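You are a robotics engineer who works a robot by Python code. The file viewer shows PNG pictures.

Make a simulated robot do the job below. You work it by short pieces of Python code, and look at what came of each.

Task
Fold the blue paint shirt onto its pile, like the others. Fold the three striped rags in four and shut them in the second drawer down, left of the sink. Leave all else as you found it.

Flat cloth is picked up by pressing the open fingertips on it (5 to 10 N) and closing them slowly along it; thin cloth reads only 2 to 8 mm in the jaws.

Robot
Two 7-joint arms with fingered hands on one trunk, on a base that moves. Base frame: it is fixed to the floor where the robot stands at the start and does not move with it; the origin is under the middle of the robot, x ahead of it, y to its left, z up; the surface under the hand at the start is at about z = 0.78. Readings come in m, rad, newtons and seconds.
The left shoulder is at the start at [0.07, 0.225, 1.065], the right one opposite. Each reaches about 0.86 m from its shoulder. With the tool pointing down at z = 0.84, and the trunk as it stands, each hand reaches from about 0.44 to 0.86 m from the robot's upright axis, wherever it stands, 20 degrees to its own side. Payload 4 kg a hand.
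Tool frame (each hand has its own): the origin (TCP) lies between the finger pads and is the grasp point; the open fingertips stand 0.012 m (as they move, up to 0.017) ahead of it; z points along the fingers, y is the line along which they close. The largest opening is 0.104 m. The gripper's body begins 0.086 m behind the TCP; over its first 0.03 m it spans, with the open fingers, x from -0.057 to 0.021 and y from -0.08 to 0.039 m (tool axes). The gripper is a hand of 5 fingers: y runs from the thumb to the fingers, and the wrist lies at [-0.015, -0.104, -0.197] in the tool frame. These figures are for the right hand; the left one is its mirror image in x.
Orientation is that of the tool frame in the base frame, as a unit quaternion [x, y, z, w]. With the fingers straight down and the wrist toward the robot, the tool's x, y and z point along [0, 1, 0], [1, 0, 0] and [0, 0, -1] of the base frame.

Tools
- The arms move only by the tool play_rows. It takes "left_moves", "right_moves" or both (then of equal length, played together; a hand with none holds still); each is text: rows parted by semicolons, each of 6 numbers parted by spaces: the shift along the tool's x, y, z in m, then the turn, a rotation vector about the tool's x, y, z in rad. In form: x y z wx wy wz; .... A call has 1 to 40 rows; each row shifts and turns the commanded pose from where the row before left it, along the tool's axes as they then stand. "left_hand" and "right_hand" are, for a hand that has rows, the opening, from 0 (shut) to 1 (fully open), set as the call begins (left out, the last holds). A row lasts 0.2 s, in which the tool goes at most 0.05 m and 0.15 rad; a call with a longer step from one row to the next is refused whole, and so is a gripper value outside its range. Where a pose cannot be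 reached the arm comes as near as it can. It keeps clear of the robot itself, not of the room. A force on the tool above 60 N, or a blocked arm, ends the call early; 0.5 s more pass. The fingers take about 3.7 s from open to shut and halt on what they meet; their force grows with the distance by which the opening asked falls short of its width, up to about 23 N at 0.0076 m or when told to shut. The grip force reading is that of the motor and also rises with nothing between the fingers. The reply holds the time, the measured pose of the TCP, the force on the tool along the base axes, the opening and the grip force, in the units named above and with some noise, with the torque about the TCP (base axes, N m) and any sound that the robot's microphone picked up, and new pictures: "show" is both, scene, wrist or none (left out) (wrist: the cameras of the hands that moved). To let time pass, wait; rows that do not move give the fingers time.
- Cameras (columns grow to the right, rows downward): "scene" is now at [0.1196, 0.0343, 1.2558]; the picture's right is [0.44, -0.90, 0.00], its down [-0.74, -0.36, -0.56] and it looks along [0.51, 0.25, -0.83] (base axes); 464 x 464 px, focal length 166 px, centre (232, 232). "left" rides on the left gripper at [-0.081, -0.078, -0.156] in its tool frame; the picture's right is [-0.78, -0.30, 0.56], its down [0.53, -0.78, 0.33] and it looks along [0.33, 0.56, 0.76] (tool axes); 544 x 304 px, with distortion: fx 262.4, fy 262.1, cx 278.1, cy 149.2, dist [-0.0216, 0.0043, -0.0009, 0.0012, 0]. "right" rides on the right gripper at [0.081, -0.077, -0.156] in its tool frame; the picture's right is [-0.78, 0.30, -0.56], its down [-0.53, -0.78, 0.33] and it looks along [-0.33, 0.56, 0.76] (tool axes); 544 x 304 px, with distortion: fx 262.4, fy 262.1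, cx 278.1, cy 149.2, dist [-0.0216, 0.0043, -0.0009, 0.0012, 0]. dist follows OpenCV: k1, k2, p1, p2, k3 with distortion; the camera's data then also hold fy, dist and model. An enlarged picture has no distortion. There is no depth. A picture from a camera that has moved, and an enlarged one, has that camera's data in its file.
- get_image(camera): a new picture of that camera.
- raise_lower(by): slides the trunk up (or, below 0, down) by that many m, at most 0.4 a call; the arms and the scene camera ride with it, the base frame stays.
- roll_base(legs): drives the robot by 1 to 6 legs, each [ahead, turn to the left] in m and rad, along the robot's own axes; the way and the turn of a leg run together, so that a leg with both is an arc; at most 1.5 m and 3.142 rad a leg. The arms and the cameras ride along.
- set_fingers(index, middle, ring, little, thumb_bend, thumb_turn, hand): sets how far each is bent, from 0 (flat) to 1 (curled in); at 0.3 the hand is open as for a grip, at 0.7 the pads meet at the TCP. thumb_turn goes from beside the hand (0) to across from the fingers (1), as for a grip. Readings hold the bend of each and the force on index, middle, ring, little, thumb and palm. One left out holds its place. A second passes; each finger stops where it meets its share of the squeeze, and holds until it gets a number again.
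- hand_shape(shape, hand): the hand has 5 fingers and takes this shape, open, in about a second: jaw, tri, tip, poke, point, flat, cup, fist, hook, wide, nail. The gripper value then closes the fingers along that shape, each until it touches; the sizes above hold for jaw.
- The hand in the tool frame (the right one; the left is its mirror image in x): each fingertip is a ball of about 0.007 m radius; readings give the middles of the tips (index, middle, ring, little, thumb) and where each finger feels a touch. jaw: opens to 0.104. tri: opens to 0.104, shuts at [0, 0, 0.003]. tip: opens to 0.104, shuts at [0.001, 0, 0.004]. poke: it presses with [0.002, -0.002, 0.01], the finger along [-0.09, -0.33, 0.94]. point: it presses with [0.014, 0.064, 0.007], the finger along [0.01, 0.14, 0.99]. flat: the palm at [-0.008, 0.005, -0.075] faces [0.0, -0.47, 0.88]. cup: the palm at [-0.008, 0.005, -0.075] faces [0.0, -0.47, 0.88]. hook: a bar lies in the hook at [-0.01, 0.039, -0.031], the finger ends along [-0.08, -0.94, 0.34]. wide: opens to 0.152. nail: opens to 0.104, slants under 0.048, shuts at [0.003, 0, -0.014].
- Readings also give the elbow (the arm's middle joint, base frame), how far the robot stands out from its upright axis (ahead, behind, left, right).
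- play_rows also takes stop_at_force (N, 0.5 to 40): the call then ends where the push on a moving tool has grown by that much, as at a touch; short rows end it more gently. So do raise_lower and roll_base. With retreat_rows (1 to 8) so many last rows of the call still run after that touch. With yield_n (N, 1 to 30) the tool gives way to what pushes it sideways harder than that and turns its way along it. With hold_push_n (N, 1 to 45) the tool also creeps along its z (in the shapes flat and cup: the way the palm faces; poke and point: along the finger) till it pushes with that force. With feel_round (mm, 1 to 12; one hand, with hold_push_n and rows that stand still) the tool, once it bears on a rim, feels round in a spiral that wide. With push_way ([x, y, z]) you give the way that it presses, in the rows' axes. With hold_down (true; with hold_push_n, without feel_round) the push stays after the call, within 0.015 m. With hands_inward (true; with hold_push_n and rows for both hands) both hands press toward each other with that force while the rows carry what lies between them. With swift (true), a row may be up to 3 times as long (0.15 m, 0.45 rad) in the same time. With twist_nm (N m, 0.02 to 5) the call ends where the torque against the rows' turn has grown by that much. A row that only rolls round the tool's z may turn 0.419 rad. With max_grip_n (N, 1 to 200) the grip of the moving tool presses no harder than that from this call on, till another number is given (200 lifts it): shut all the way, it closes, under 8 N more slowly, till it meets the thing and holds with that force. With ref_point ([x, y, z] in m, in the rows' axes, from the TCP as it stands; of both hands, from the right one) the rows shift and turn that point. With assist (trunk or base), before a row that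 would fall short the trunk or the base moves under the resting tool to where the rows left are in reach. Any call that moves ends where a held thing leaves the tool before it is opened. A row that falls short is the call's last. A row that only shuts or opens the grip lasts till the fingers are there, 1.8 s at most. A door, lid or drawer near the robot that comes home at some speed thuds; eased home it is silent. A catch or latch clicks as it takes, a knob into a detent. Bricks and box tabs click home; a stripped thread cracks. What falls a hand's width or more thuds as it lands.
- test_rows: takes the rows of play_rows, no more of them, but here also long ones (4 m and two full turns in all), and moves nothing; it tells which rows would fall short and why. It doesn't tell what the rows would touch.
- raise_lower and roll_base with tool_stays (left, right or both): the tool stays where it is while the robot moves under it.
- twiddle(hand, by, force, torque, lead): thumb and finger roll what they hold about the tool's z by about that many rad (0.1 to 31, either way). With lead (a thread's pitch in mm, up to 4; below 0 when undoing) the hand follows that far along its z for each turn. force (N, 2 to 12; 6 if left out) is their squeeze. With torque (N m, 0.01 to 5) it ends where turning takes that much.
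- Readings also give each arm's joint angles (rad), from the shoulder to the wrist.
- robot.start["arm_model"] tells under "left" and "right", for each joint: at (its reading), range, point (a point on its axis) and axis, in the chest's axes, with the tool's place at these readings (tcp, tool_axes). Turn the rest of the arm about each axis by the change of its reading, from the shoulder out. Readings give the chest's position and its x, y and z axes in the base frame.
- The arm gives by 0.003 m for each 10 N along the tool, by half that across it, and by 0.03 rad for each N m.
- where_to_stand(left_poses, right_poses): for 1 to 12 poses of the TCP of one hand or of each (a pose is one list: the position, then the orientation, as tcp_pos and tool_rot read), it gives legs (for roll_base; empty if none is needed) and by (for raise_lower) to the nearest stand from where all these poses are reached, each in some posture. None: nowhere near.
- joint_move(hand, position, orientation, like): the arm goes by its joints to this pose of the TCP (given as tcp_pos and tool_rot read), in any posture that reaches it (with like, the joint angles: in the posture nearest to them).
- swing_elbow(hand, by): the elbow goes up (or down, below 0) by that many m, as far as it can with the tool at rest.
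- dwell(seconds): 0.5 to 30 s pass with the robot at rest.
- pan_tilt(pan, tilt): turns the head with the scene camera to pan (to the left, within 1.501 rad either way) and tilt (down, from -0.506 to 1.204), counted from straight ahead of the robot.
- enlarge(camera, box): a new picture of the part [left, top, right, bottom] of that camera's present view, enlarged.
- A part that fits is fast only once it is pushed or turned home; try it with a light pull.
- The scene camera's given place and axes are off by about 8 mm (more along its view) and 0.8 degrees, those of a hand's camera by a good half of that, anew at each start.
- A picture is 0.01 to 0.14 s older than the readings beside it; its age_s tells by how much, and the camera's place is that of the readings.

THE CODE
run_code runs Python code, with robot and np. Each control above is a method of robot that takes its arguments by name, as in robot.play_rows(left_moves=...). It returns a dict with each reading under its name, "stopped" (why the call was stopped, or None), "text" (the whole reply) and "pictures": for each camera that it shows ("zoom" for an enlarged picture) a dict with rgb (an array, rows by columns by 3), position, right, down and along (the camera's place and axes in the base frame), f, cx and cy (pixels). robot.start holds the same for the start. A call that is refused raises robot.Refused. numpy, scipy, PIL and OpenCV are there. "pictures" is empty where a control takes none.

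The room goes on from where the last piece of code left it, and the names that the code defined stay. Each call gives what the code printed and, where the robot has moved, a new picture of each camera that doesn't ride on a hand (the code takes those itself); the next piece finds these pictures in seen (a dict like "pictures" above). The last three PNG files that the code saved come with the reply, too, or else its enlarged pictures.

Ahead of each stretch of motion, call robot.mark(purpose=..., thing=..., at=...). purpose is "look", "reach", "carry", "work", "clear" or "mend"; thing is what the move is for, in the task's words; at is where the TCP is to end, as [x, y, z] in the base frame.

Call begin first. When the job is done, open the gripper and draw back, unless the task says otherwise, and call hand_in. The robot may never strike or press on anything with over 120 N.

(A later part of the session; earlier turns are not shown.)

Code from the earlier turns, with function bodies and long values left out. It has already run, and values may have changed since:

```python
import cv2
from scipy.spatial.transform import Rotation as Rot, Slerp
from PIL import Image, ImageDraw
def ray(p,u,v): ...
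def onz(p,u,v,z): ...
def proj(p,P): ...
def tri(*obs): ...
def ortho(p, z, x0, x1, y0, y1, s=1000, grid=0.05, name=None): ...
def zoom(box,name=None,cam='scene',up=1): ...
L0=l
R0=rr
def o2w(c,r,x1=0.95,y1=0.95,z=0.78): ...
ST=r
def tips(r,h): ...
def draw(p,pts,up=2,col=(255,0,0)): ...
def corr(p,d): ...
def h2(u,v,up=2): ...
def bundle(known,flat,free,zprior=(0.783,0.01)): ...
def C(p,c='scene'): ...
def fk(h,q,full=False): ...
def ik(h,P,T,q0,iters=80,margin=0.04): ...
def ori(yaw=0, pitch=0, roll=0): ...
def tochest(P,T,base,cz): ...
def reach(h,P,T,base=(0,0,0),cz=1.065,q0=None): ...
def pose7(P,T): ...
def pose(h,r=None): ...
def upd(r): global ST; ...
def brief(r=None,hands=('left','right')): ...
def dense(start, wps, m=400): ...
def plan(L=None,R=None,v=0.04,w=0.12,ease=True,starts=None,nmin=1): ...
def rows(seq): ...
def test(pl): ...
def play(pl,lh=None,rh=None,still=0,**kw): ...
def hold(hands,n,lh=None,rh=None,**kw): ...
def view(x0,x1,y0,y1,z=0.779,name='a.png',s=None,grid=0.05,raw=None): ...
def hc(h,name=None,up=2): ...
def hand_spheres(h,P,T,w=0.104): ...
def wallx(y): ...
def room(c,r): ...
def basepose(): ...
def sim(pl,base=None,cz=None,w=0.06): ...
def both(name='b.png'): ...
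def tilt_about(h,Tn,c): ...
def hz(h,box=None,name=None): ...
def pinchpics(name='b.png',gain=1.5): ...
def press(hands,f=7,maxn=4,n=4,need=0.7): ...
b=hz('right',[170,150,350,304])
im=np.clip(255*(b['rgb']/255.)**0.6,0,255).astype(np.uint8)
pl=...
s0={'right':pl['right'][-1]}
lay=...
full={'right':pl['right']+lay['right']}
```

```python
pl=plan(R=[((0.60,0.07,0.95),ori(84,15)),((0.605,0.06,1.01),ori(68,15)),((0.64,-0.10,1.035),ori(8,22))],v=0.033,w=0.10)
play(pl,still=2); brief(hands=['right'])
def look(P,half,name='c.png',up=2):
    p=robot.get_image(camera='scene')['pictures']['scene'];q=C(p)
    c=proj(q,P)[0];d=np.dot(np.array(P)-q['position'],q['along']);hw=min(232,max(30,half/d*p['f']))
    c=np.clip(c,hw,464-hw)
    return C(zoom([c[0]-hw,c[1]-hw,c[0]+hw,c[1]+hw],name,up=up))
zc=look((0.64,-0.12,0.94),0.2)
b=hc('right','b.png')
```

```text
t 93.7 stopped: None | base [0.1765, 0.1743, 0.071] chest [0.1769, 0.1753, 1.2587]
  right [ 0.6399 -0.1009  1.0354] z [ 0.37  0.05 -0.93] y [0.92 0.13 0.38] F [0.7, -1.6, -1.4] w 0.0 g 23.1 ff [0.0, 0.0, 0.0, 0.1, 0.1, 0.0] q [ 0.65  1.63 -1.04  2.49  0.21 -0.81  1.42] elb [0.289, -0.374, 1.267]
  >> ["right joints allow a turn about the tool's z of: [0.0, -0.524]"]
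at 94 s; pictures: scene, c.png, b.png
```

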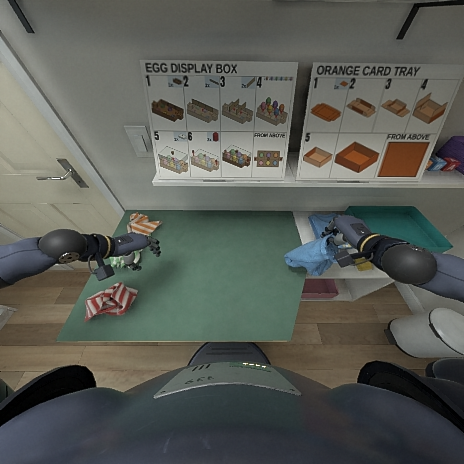

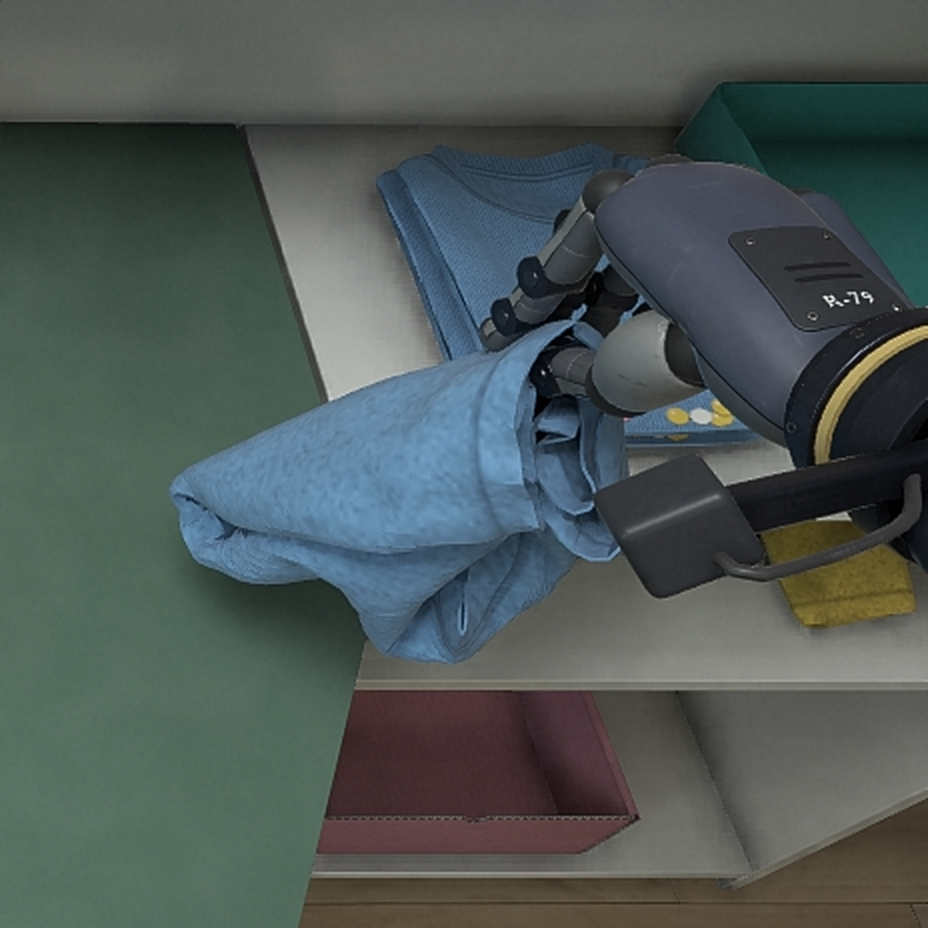

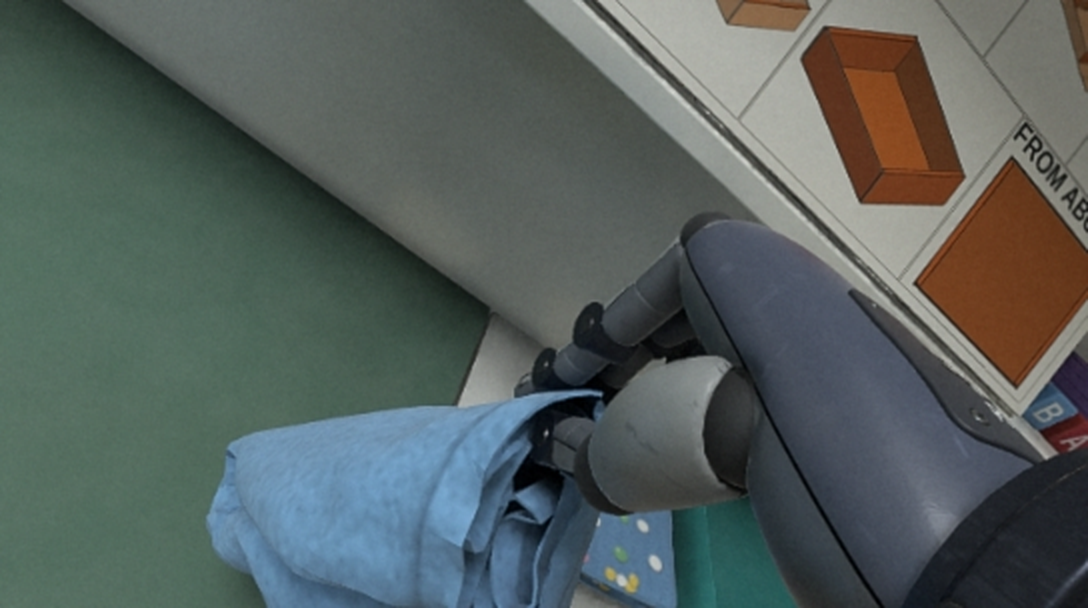

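```python
zc=look((0.62,-0.10,0.94),0.13)
b=hz('right',[80,150,340,304])
im=np.clip(255*(b['rgb']/255.)**0.6,0,255).astype(np.uint8)
Image.fromarray(im).resize((im.shape[1]*2,im.shape[0]*2),Image.LANCZOS).save('b.png')
print(ST['right_fingertips'])
```

```text
[[0.0068, 0.0024, 0.0035], [-0.0108, 0.001, 0.0033], [-0.0283, 0.0002, 0.0008], [-0.0421, 0.0007, -0.0122], [-0.0011, -0.0103, 0.0031]]
at 94 s; pictures: c.png, b.png
```

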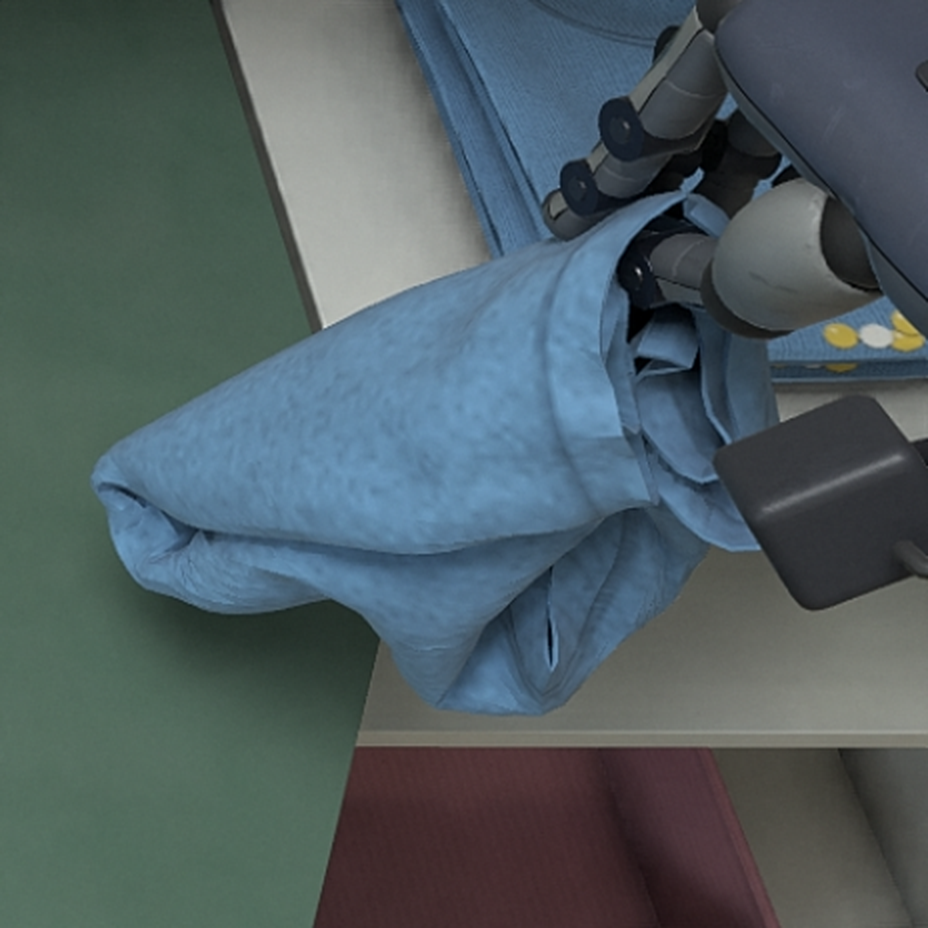

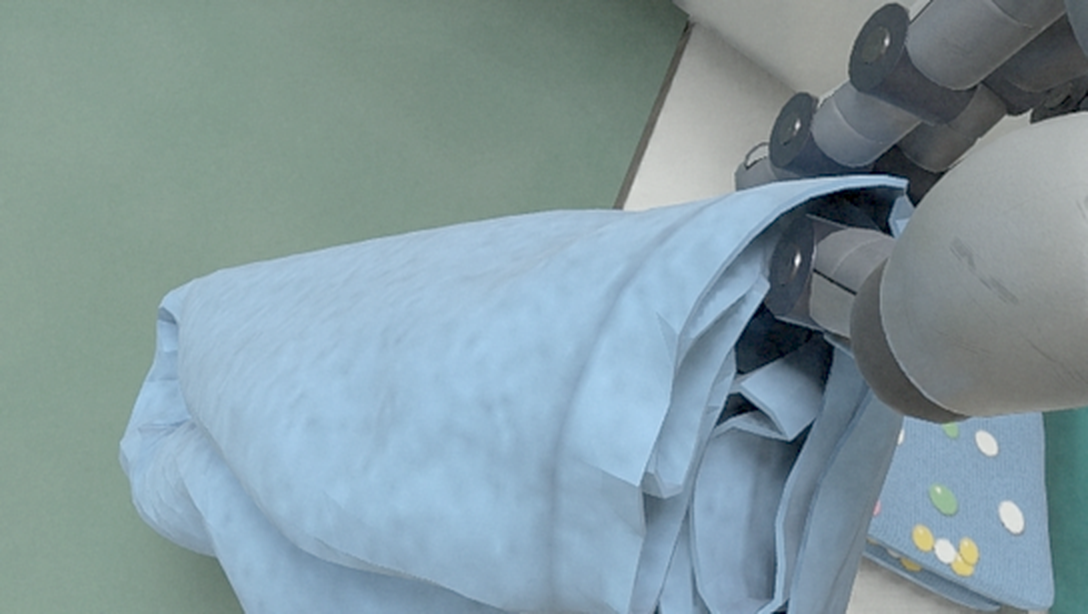

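```python
def campose(h,P,T):
    p0={'left':L0,'right':R0}[h];P0=np.array(robot.start[h+'_tcp_pos']);T0=Rot.from_quat(robot.start[h+'_tool_rot']).as_matrix()
    q=dict(p0);M=T@T0.T
    q['position']=P+M@(p0['position']-P0)
    for k in ('right','down','along'):q[k]=M@p0[k]
    return C(q,h)
pts=[(0.64,-0.10,1.03),(0.64,-0.10,0.84),(0.52,-0.1,0.92),(0.70,-0.1,0.9)]
for P,T in [((0.56,0.25,0.93),ori(-55,30)),((0.56,0.25,0.93),ori(-45,35)),((0.58,0.25,0.90),ori(-60,45)),((0.58,0.27,0.90),ori(-50,45,0))]:
    print(P,np.round(proj(campose('left',np.array(P),T),pts)).tolist(),reach('left',P,T,basepose(),1.259,ST['left_joint angles']))
```

```text
(0.56, 0.25, 0.93) [[312.0, -38.0], [375.0, 64.0], [428.0, -22.0], [329.0, 51.0]] (array([ 0.6179,  1.0331, -1.3226,  2.2467,  0.2288, -0.3018,  0.6608]), np.float64(0.0002643768548442562))
(0.56, 0.25, 0.93) [[357.0, -52.0], [421.0, 60.0], [492.0, -37.0], [372.0, 44.0]] (array([ 0.3693,  0.9933, -1.1776,  2.2884, -0.3126, -0.4089,  1.0786]), np.float64(6.241205109916644e-05))
(0.58, 0.25, 0.9) [[326.0, 3.0], [388.0, 97.0], [435.0, 9.0], [343.0, 85.0]] (array([ 0.5183,  0.9776, -1.3231,  1.9595,  0.527 ,  0.2244,  0.2363]), np.float64(0.0001453939493668525))
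(0.58, 0.27, 0.9) [[363.0, -30.0], [428.0, 72.0], [489.0, -28.0], [379.0, 60.0]] (array([ 0.0657,  0.9065, -0.8379,  2.0365,  0.0599,  0.0808,  0.5601]), np.float64(5.537053866806779e-05))
at 94 s; pictures: none, as the robot has not moved
```

```python
print('fold corner',tri((zc,*h2(97,478)),(b,*h2(168,300))))
print('hem corner',tri((zc,*h2(653,503)),(b,*h2(642,612))))
print('hem notch',tri((zc,*h2(622,438)),(b,*h2(641,484))))
print('flap tip',tri((zc,*h2(695,367)),(b,*h2(790,438))))
for z in (0.86,0.9,0.94): print(z,'shoulder',onz(zc,*h2(438,705),z),'collar',onz(zc,*h2(545,710),z),'low',onz(zc,*h2(230,612),z))
```

```text
fold corner (array([ 0.6525, -0.0169,  0.871 ]), [0.0013, 0.0013])
hem corner (array([ 0.5797, -0.1099,  1.0004]), [0.0013, 0.0013])
hem notch (array([ 0.581 , -0.0911,  1.0269]), [0.0006, 0.0006])
flap tip (array([ 0.5963, -0.109 ,  1.0342]), [0.0006, 0.0006])
0.86 shoulder [ 0.5852 -0.1135  0.86  ] collar [ 0.5855 -0.1457  0.86  ] low [ 0.6122 -0.0556  0.86  ]
0.9 shoulder [ 0.5671 -0.0937  0.9   ] collar [ 0.5674 -0.1237  0.9   ] low [ 0.5923 -0.0396  0.9   ]
0.94 shoulder [ 0.549  -0.0738  0.94  ] collar [ 0.5492 -0.1017  0.94  ] low [ 0.5724 -0.0237  0.94  ]
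at 94 s; pictures: none, as the robot has not moved
```

```python
robot.mark(purpose='mend',thing='blue paint shirt',at=[0.775,0.13,0.82])
pl=plan(R=[((0.60,0.06,1.02),ori(5,18)),((0.595,0.13,0.985),ori(4,15)),((0.615,0.13,0.95),ori(4,12)),((0.68,0.13,0.915),ori(4,6)),((0.745,0.13,0.865),ori(4,-2)),((0.78,0.13,0.825),ori(4,-8))],v=0.025,w=0.10)
sim(pl,w=0.0);r=test(pl)
if 'every row' in r['text']:
    play(pl,still=2); brief(hands=['right'])
    v=view(0.45,0.9,-0.08,0.35,z=0.795,name='a.png',raw='c.png')
    b=hc('right','b.png')
```

```text
right err 0.0438 at 5/22 {'wall': (0.154, 22, 6), 'shelf': (0.045, 22, 11), 'tips': (0.031, 22, 0), 'table': (0.06, 22, 4)} q end [ 0.89  0.38 -1.21  1.37  0.53 -1.2   0.98]
hands apart 0.174 at row 11 (12,12)
22 rows; test: right hand would fall short: row 2, 3, 4, 5, 6, 7, 8, 9 (row 2: joint 4 at its end (1 is at the shoulder); short by 0.023 m and 0.017 rad; another posture of the arm reaches the last pose; with assist the robot looks for a place from which the rows are in reach)
right fingertips at the last pose, as now bent (base frame): [[0.78, 0.138, 0.821], [0.781, 0.12, 0.821], [0.781, 0.103, 0.824], [0.785, 0.089, 0.837], [0.769, 0.129, 0.823]]
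at 94 s; pictures: scene
```

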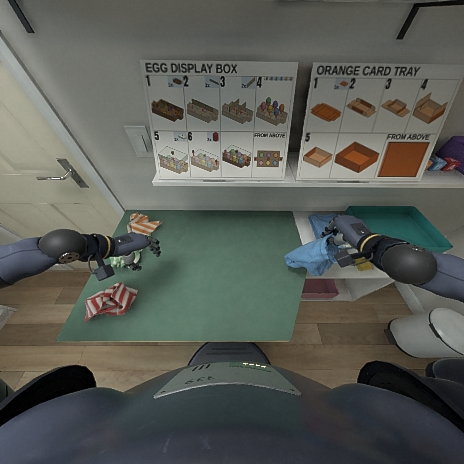

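```python
pl=plan(R=[((0.645,0.04,1.02),ori(8,12)),((0.635,0.13,0.985),ori(6,8)),((0.65,0.13,0.95),ori(4,6)),((0.715,0.13,0.915),ori(4,4)),((0.778,0.13,0.865),ori(4,0)),((0.812,0.13,0.825),ori(4,-5))],v=0.025,w=0.10)
sim(pl,w=0.0);r=test(pl)
if 'every row' in r['text']:
    play(pl,still=2); brief(hands=['right'])
    v=view(0.48,0.93,-0.08,0.35,z=0.795,name='a.png',raw='c.png')
    b=hc('right','b.png')
```

```text
right err 0.0083 at 3/21 {'wall': (0.127, 21, 6), 'shelf': (0.032, 21, 11), 'tips': (0.031, 21, 0), 'table': (0.062, 21, 4)} q end [ 0.91  0.34 -1.2   1.26  0.5  -1.12  0.95]
hands apart 0.188 at row 11 (12,12)
21 rows; test: every row is in reach
right fingertips at the last pose, as now bent (base frame): [[0.812, 0.138, 0.821], [0.813, 0.12, 0.821], [0.814, 0.103, 0.824], [0.817, 0.089, 0.836], [0.802, 0.129, 0.823]]
t 98.8 stopped: None | base [0.1764, 0.1743, 0.071] chest [0.1768, 0.1754, 1.2593]
  right [0.8115 0.1304 0.8247] z [-0.08 -0.01 -1.  ] y [ 0.99  0.07 -0.08] F [-0.3, -1.4, 1.3] w 0.0 g 23.1 ff [0.1, 0.0, 0.1, 0.0, 0.0, 0.0] q [ 0.92  0.35 -1.23  1.26  0.52 -1.11  0.96] elb [0.523, -0.123, 1.073]
  >> ["right joints allow a turn about the tool's z of: [1.396, -1.571]"]
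at 99 s; pictures: scene, c.png, a.png, b.png
```

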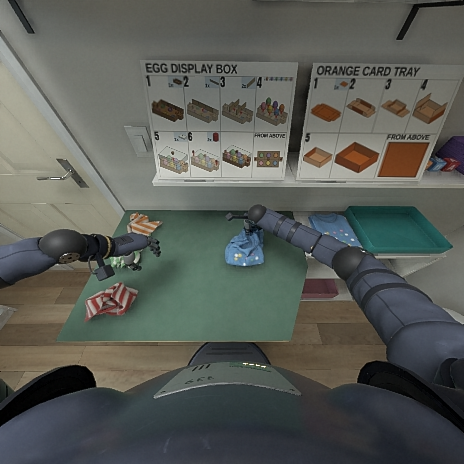

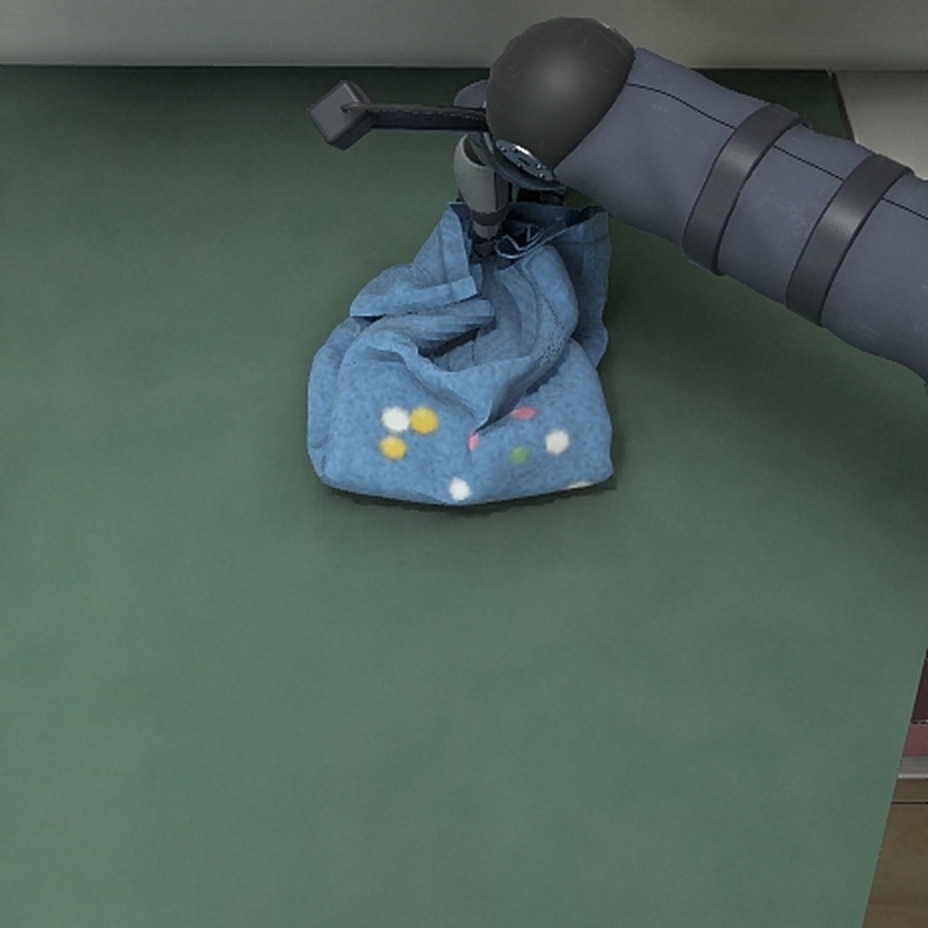

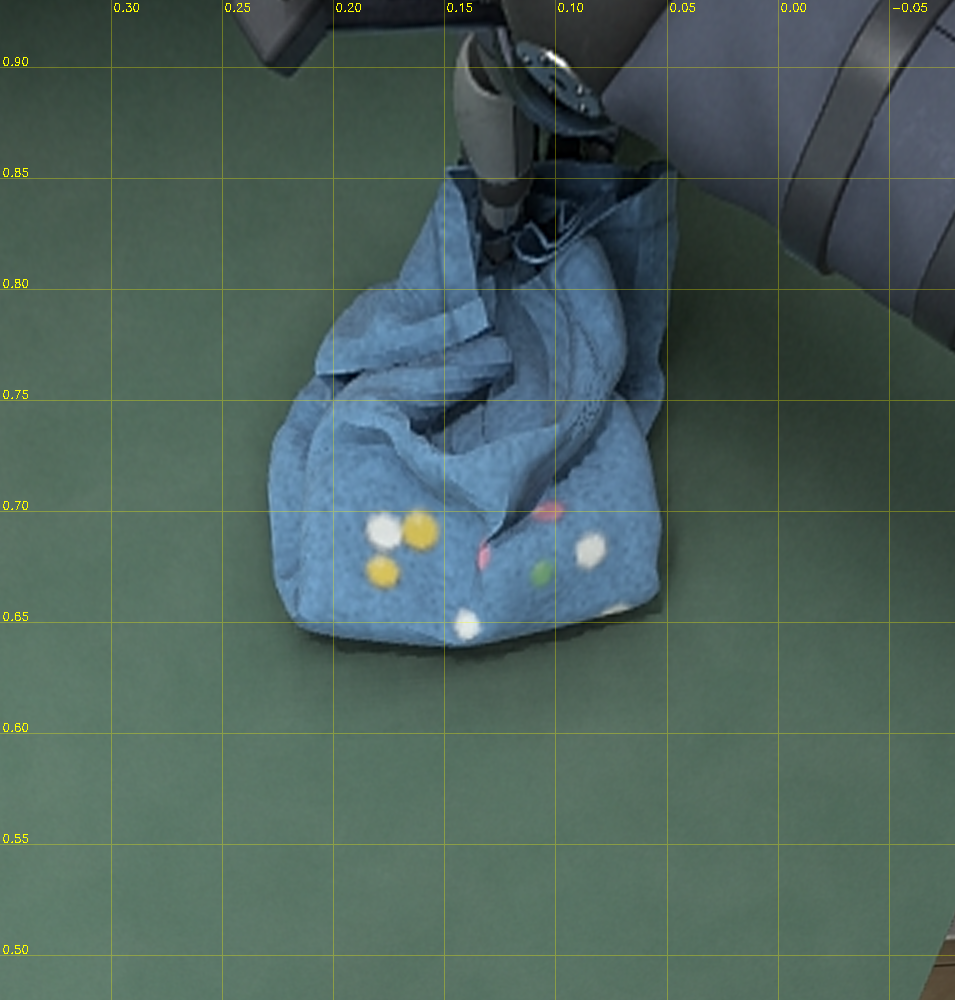

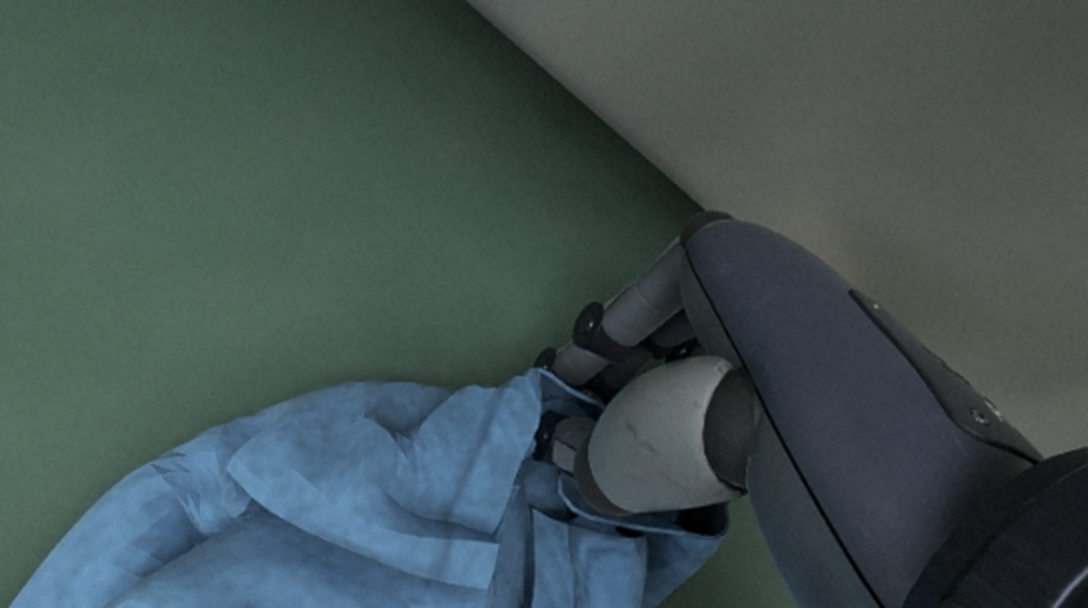

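```python
pl=plan(R=[((0.835,0.131,0.818),ori(4,-3))],v=0.005,ease=False)
play(pl,rh=0.45,still=1)
pl=plan(R=[((0.865,0.132,0.812),ori(4,2)),((0.895,0.130,0.812),ori(4,6)),((0.89,0.09,0.85),ori(10,16)),((0.80,-0.02,0.89),ori(30,18))],v=0.02,w=0.10)
sim(pl,w=0.045);r=test(pl)
if 'every row' in r['text']:
    play(pl); brief(hands=['right'])
    v=view(0.6,0.9,0.0,0.28,z=0.80,name='a.png',raw='c.png')
    b=hc('right','b.png')
```

```text
right err 0.0002 at 14/15 {'wall': (0.047, 4, 5), 'shelf': (0.03, 0, 11), 'tips': (0.016, 3, 3), 'table': (0.053, 2, 4)} q end [ 0.98  0.99 -1.42  1.65  0.64 -0.35  0.67]
hands apart 0.230 at row 0 (4,12)
15 rows; test: every row is in reach
right fingertips at the last pose, as now bent (base frame): [[0.823, 0.0, 0.895], [0.832, -0.015, 0.895], [0.839, -0.029, 0.899], [0.844, -0.044, 0.91], [0.775, -0.035, 0.877]]
t 104.0 stopped: None | base [0.1765, 0.1743, 0.071] chest [0.1768, 0.1755, 1.258]
  right [ 0.7998 -0.0204  0.8895] z [ 0.27  0.16 -0.95] y [0.82 0.47 0.31] F [1.6, 1.1, 0.9] w 0.0466 g 0.0 ff [0.0, 0.1, 0.1, 0.0, 0.0, 0.1] q [ 0.95  0.99 -1.39  1.65  0.65 -0.36  0.65] elb [0.44, -0.299, 1.146]
  >> ["right joints allow a turn about the tool's z of: [2.967, -0.175]"]
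at 104 s; pictures: scene, c.png, a.png, b.png
```

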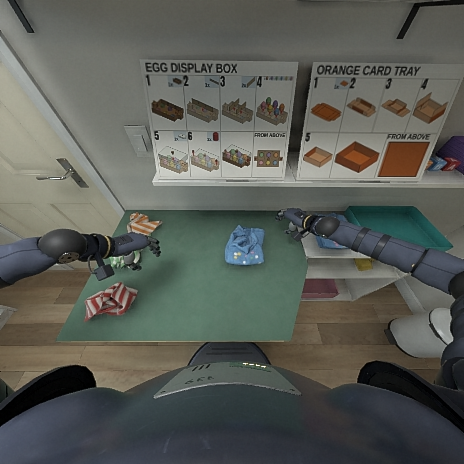

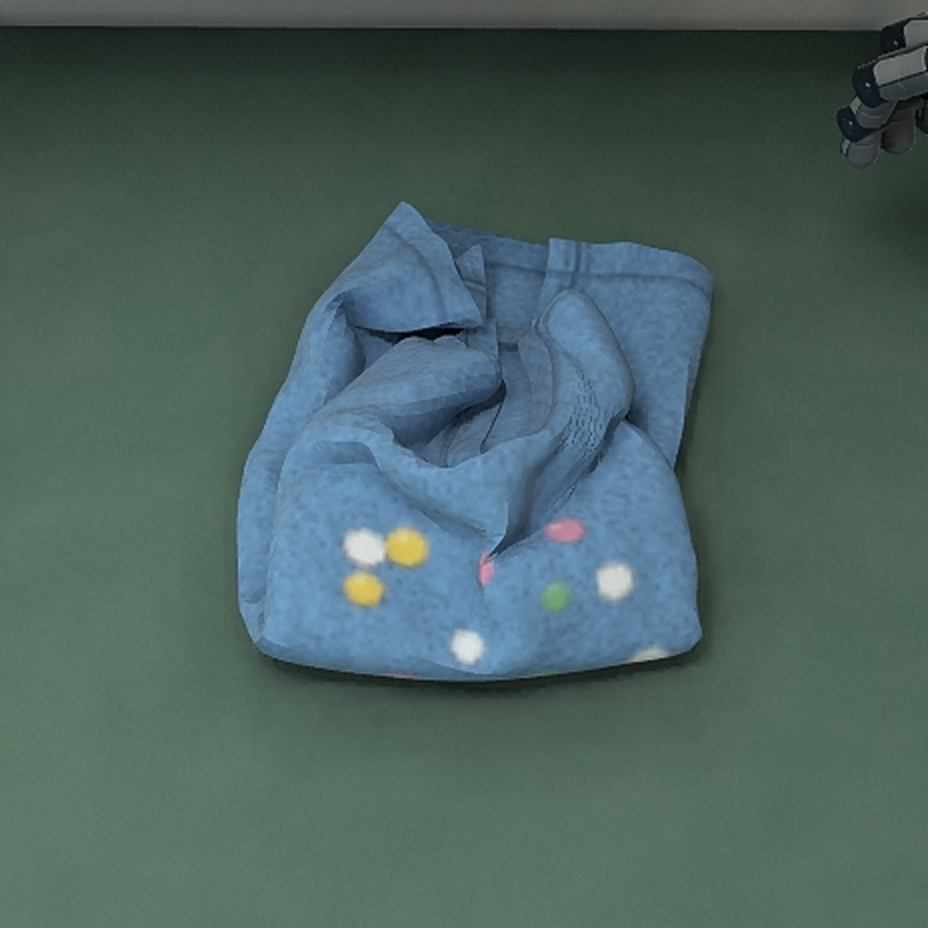

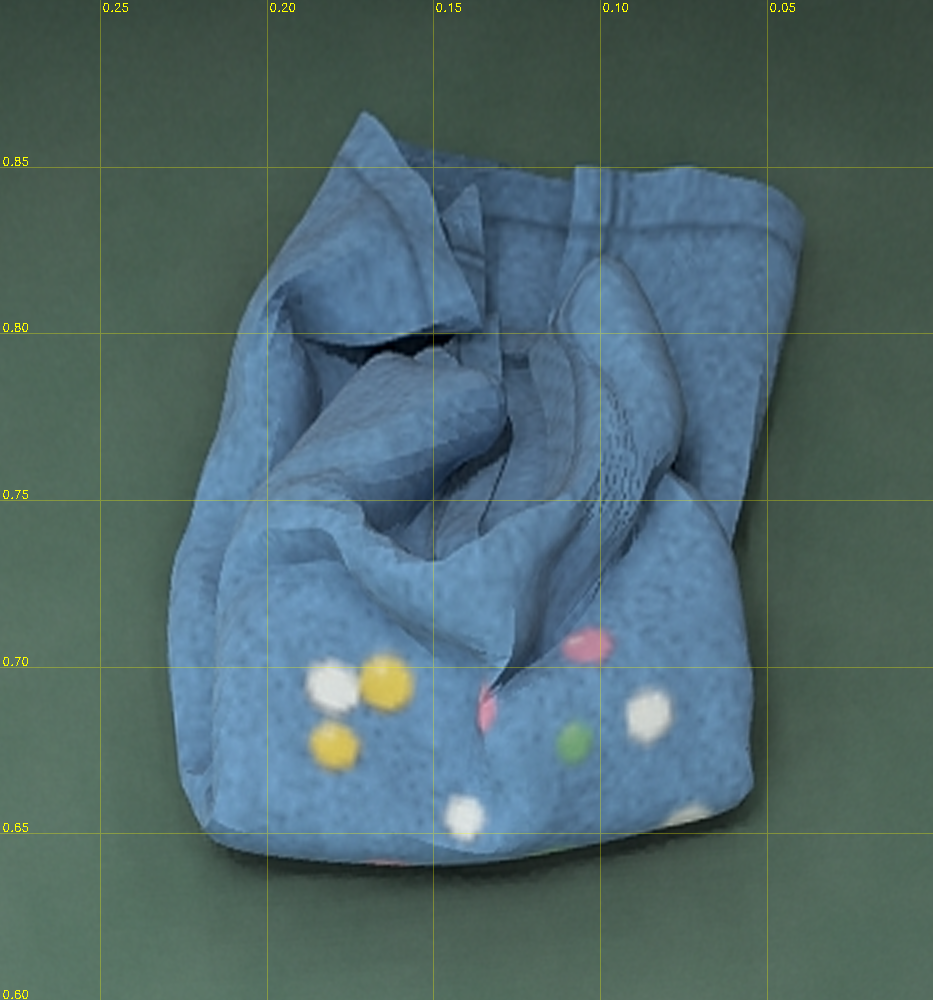

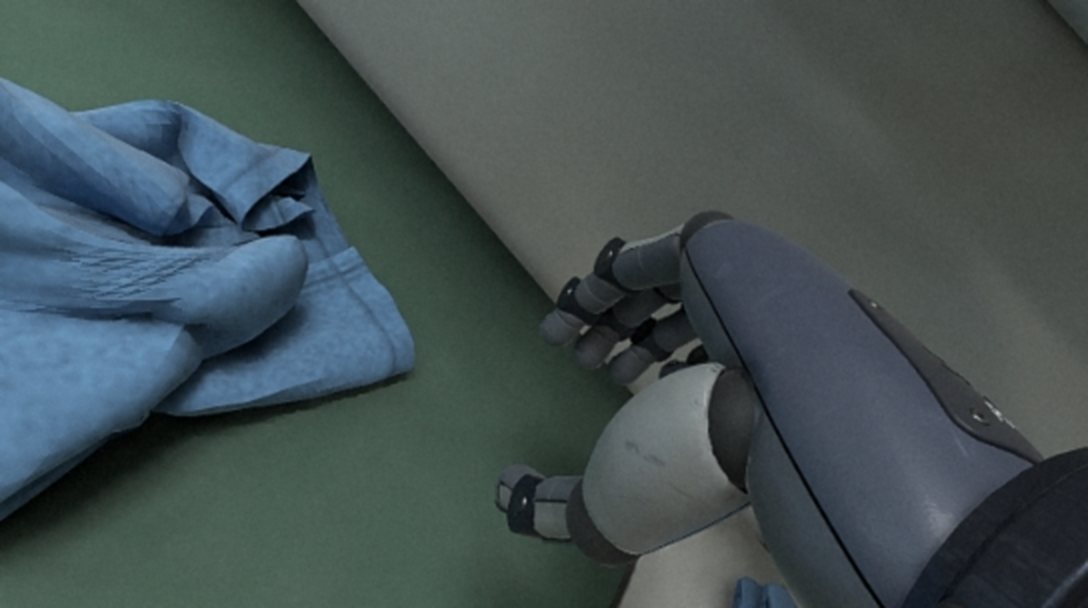

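```python
def gam(p,name,g=0.7,up=2,k=1.0):
    im=np.clip(255*k*(p['rgb']/255.)**g,0,255).astype(np.uint8)
    Image.fromarray(im).resize((im.shape[1]*up,im.shape[0]*up),Image.LANCZOS).save(name)
def contrast(p,name,up=2):
    lab=cv2.cvtColor(p['rgb'],cv2.COLOR_RGB2LAB);lab[...,0]=cv2.createCLAHE(3.0,(3,3)).apply(lab[...,0])
    im=cv2.cvtColor(lab,cv2.COLOR_LAB2RGB)
    Image.fromarray(im).resize((im.shape[1]*up,im.shape[0]*up),Image.LANCZOS).save(name)
zs=look((0.76,0.135,0.81),0.11); contrast(zs,'c.png')
zb=hz('right',[0,20,230,230]); contrast(zb,'b.png')
print(zb['rgb'].shape)
```

```text
(307, 544, 3)
at 104 s; pictures: c.png, b.png
```

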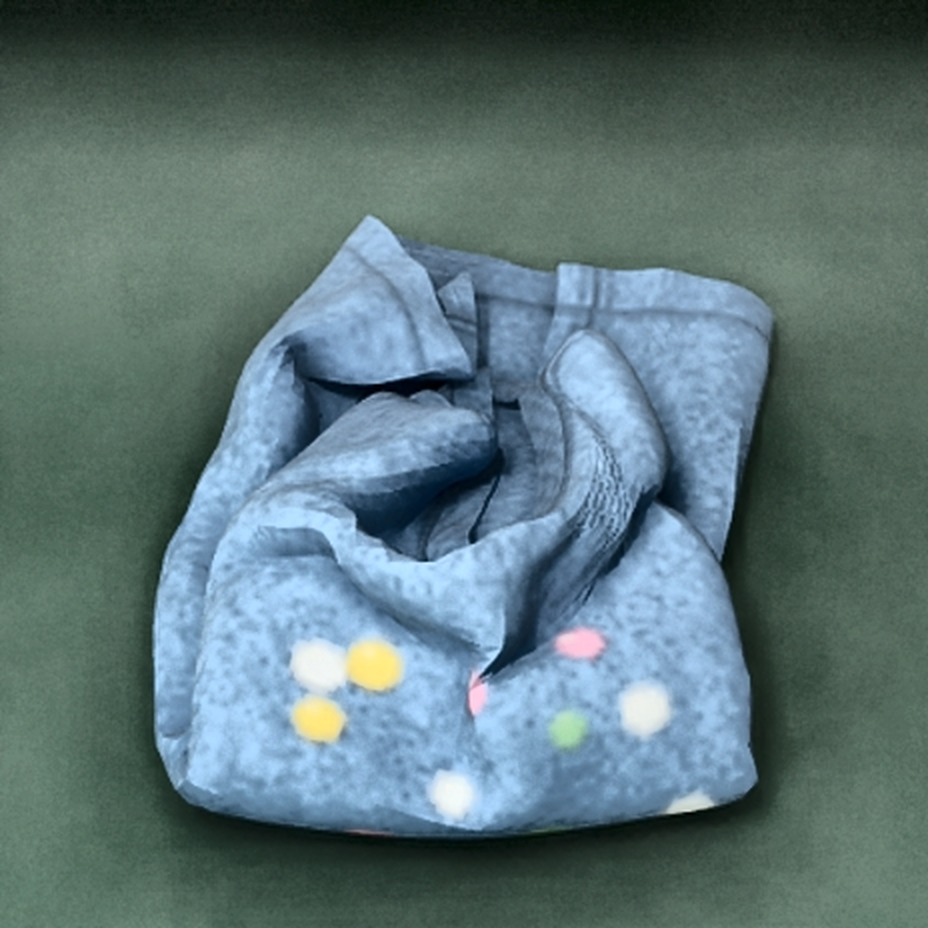

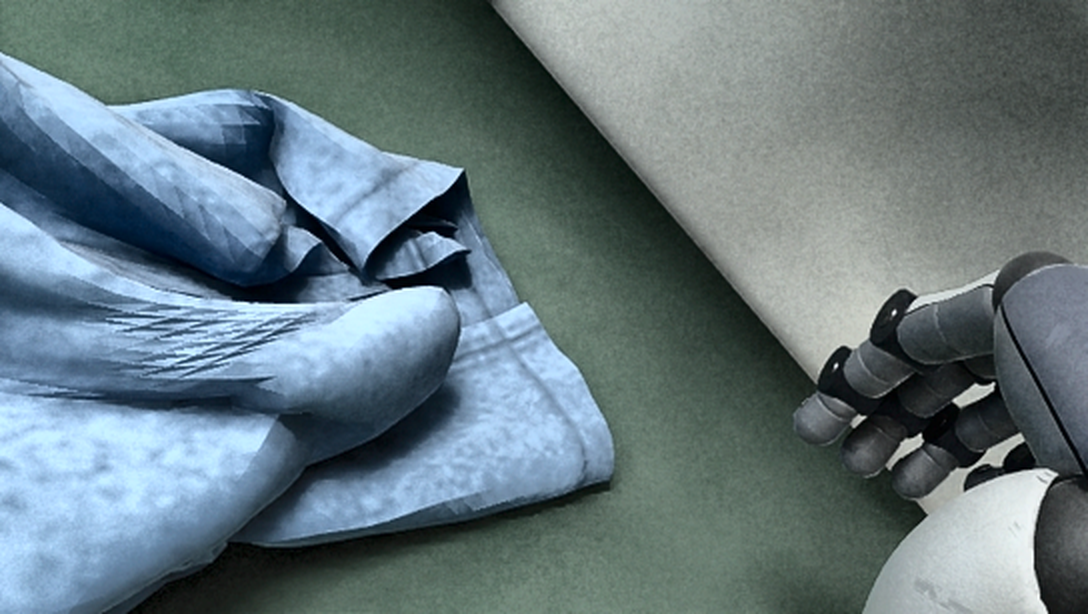

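```python
def T2(n,p,a,q,b_): 
    X,e=tri((p,*h2(*a)),(q,*h2(*b_)));print(n,X,e[0]);return X
T2('right lobe tip',zs,(585,333),zb,(440,290))
T2('right lobe side',zs,(668,480),zb,(325,425))
T2('left lobe tip',zs,(495,435),zb,(285,215))
T2('hem left corner',zs,(472,375),zb,(362,270))
T2('hem peak',zs,(371,215),zb,(465,170))
T2('collar bit',zs,(491,368),zb,(322,243))
T2('flap tip',zs,(470,271),zb,(470,252))
T2('tube bend',zs,(290,345),zb,(272,100))
T2('right chest corner',zs,(658,505),zb,(280,416))
T2('hem right flap',zs,(560,264),zb,(525,303))
T2('stitch',zs,(600,480),zb,(215,335))
```

```text
right lobe tip [0.7971 0.1037 0.8323] 0.0005
right lobe side [0.7525 0.0785 0.82  ] 0.0004
left lobe tip [0.7617 0.1317 0.8356] 0.0061
hem left corner [0.8004 0.136  0.8026] 0.0001
hem peak [0.8591 0.17   0.8092] 0.0004
collar bit [0.7817 0.1319 0.8272] 0.0027
flap tip [0.8431 0.1369 0.8016] 0.0001
tube bend [0.7973 0.1939 0.8198] 0.0014
right chest corner [0.7423 0.0826 0.8233] 0.0014
hem right flap [0.8458 0.1077 0.8051] 0.0004
stitch [0.7367 0.101  0.8385] 0.0012
at 104 s; pictures: none, as the robot has not moved
```

```python
robot.mark(purpose='mend',thing='blue paint shirt',at=[0.776,0.094,0.82])
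pl=plan(L=[((0.68,0.38,0.91),ori(-48,6)),((0.775,0.27,0.87),ori(-58,12))],
        R=[((0.785,0.05,0.875),ori(55,10)),((0.776,0.094,0.858),ori(70,4))],v=0.04,w=0.12)
dn=plan(R=[((0.776,0.094,0.82),ori(70,2))],starts={'right':pl['right'][-1]})
sim(pl,w=0.04);r=test(pl); test({'right':pl['right']+dn['right']})
if 'every row' in r['text']:
    play(pl,lh=1.0,rh=0.38); brief()
    a=hz('left',[230,20,544,260]);b=hz('right',[120,90,400,304])
    contrast(a,'a.png');contrast(b,'b.png')
```

```text
left err 0.0003 at 2/10 {'wall': (0.147, 10, 5), 'shelf': (0.023, 10, 11), 'tips': (0.07, 10, 3), 'table': (0.116, 10, 8)} q end [ 1.07  0.57 -1.44  1.34  1.62 -0.54 -0.57]
right err 0.0003 at 3/10 {'wall': (0.146, 2, 5), 'shelf': (0.009, 10, 11), 'tips': (0.062, 10, 3), 'table': (0.101, 10, 4)} q end [ 1.25  0.64 -1.72  1.31  1.93 -0.58 -0.8 ]
hands apart 0.076 at row 10 (4,4)
10 rows; test: every row is in reach
left fingertips at the last pose, as now bent (base frame): [[0.788, 0.239, 0.872], [0.802, 0.248, 0.872], [0.816, 0.256, 0.877], [0.829, 0.265, 0.889], [0.758, 0.298, 0.86]]
right fingertips at the last pose, as now bent (base frame): [[0.781, 0.125, 0.856], [0.797, 0.119, 0.856], [0.812, 0.114, 0.859], [0.827, 0.108, 0.871], [0.766, 0.065, 0.852]]
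12 rows; test: every row is in reach
right fingertips at the last pose, as now bent (base frame): [[0.781, 0.125, 0.816], [0.797, 0.119, 0.816], [0.812, 0.114, 0.82], [0.827, 0.109, 0.832], [0.766, 0.065, 0.815]]
t 106.5 stopped: None | base [0.1764, 0.1743, 0.071] chest [0.1768, 0.1754, 1.2586]
  left [0.7746 0.2696 0.8695] z [ 0.11 -0.17 -0.98] y [ 0.52 -0.83  0.2 ] F [-0.6, 1.1, 0.2] w 0.097 g 0.1 ff [0.0, 0.0, 0.1, 0.0, 0.1, 0.0] q [ 1.08  0.57 -1.45  1.34  1.62 -0.54 -0.56] elb [0.4749, 0.582, 1.123]
  right [0.7758 0.0941 0.8573] z [ 0.02  0.06 -1.  ] y [0.34 0.94 0.06] F [2.2, -1.8, 0.8] w 0.0377 g 0.0 ff [0.0, 0.0, 0.0, 0.0, 0.0, 0.0] q [ 1.25  0.64 -1.72  1.31  1.93 -0.58 -0.79] elb [0.534, -0.208, 1.17]
  >> ["left joints allow a turn about the tool's z of: [1.396, 0.0]", "right joints allow a turn about the tool's z of: [0.175, -1.222]"]
at 106 s; pictures: scene, a.png, b.png
```

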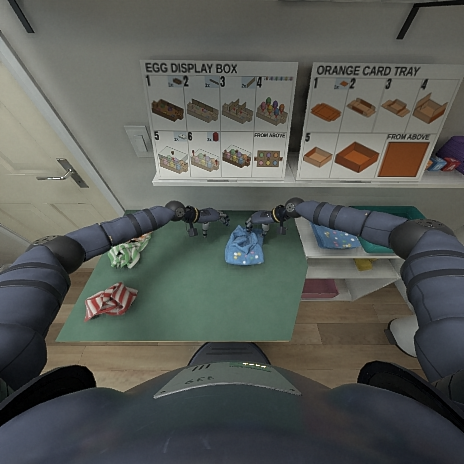

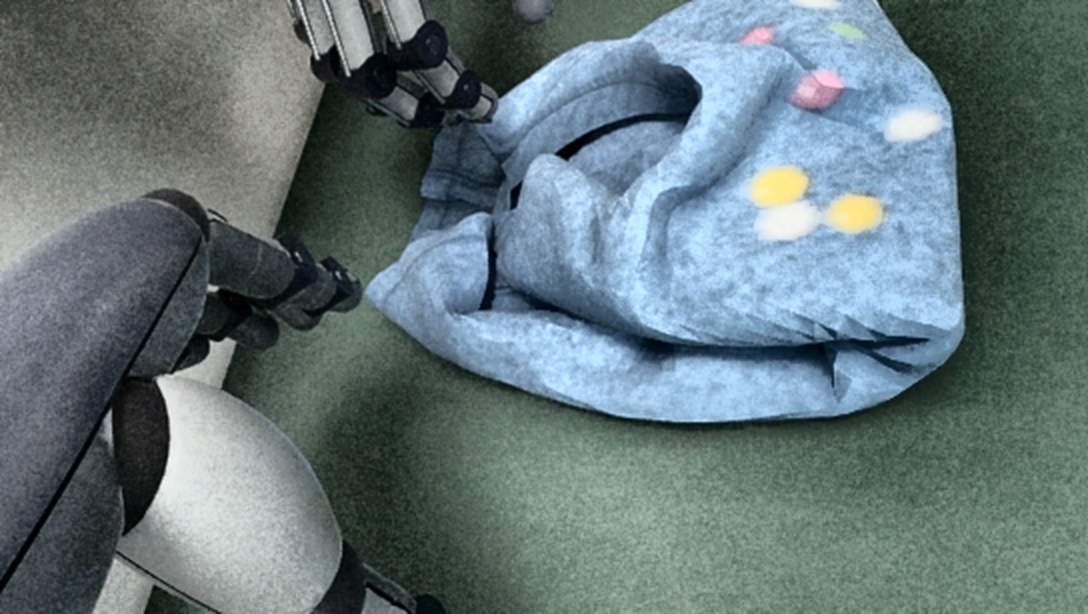

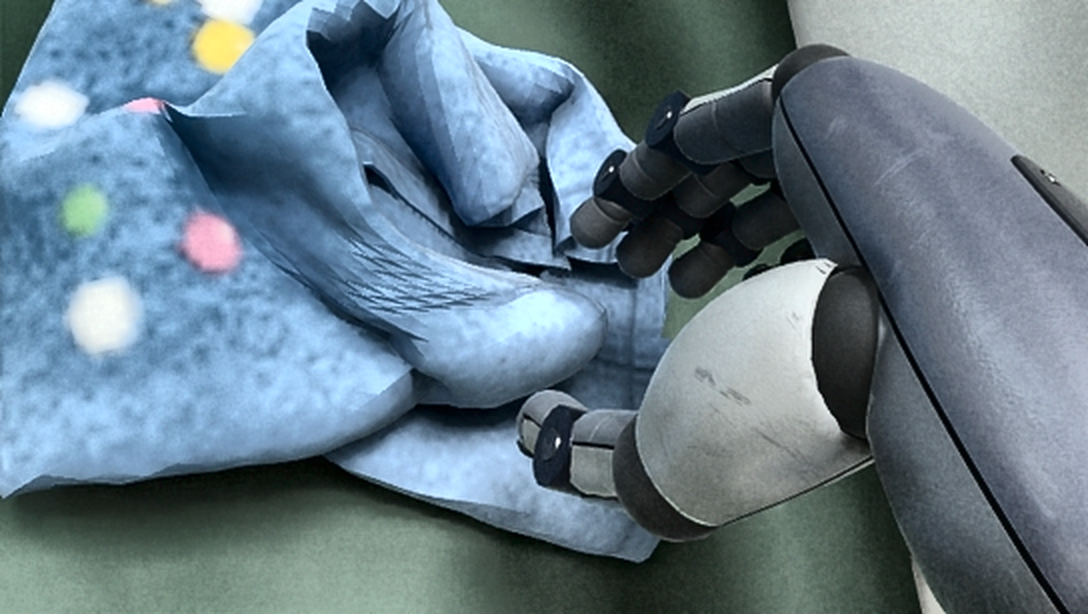

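```python
pl=plan(R=[((0.773,0.093,0.835),ori(70,2)),((0.772,0.092,0.817),ori(70,2))],v=0.018)
play(pl)
hold(['right'],8,rh=0); brief(hands=['right']); print(ST['right_fingertips'])
b=hz('right',[120,90,400,304]);contrast(b,'b.png')
pl=plan(R=[((0.778,0.082,0.83),ori(70,6)),((0.792,0.055,0.828),ori(70,14))],v=0.012)
play(pl); brief(hands=['right'])
a=hz('left',[230,20,544,260]);contrast(a,'a.png')
zs=look((0.76,0.135,0.81),0.13); contrast(zs,'c.png')
```

```text
t 113.0 stopped: None | base [0.1765, 0.1743, 0.071] chest [0.1769, 0.1754, 1.2589]
  right [0.7722 0.0925 0.8167] z [ 0.01  0.04 -1.  ] y [0.34 0.94 0.04] F [0.8, -2.2, 2.2] w 0.0 g 22.7 ff [0.0, 0.0, 0.0, 0.0, 0.1, 0.0] q [ 1.19  0.59 -1.74  1.22  1.95 -0.55 -0.85] elb [0.535, -0.195, 1.151]
  >> ["right joints allow a turn about the tool's z of: [0.175, -1.047]"]
[[0.0061, 0.0027, 0.0044], [-0.0119, 0.0031, 0.0051], [-0.0273, -0.0002, 0.0007], [-0.0436, 0.0014, -0.0126], [-0.0001, -0.0115, 0.0051]]
t 115.0 stopped: None | base [0.1765, 0.1743, 0.071] chest [0.1768, 0.1754, 1.2589]
  right [0.7922 0.0539 0.8281] z [ 0.08  0.23 -0.97] y [0.33 0.91 0.24] F [1.3, 0.4, 1.2] w 0.0 g 22.9 ff [0.0, 0.0, 0.1, 0.0, 0.1, 0.0] q [ 1.    0.68 -1.43  1.13  2.19 -0.65 -1.3 ] elb [0.501, -0.222, 1.117]
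  >> ["right joints allow a turn about the tool's z of: [0.349, -0.873]"]
at 115 s; pictures: scene, b.png, a.png, c.png
```

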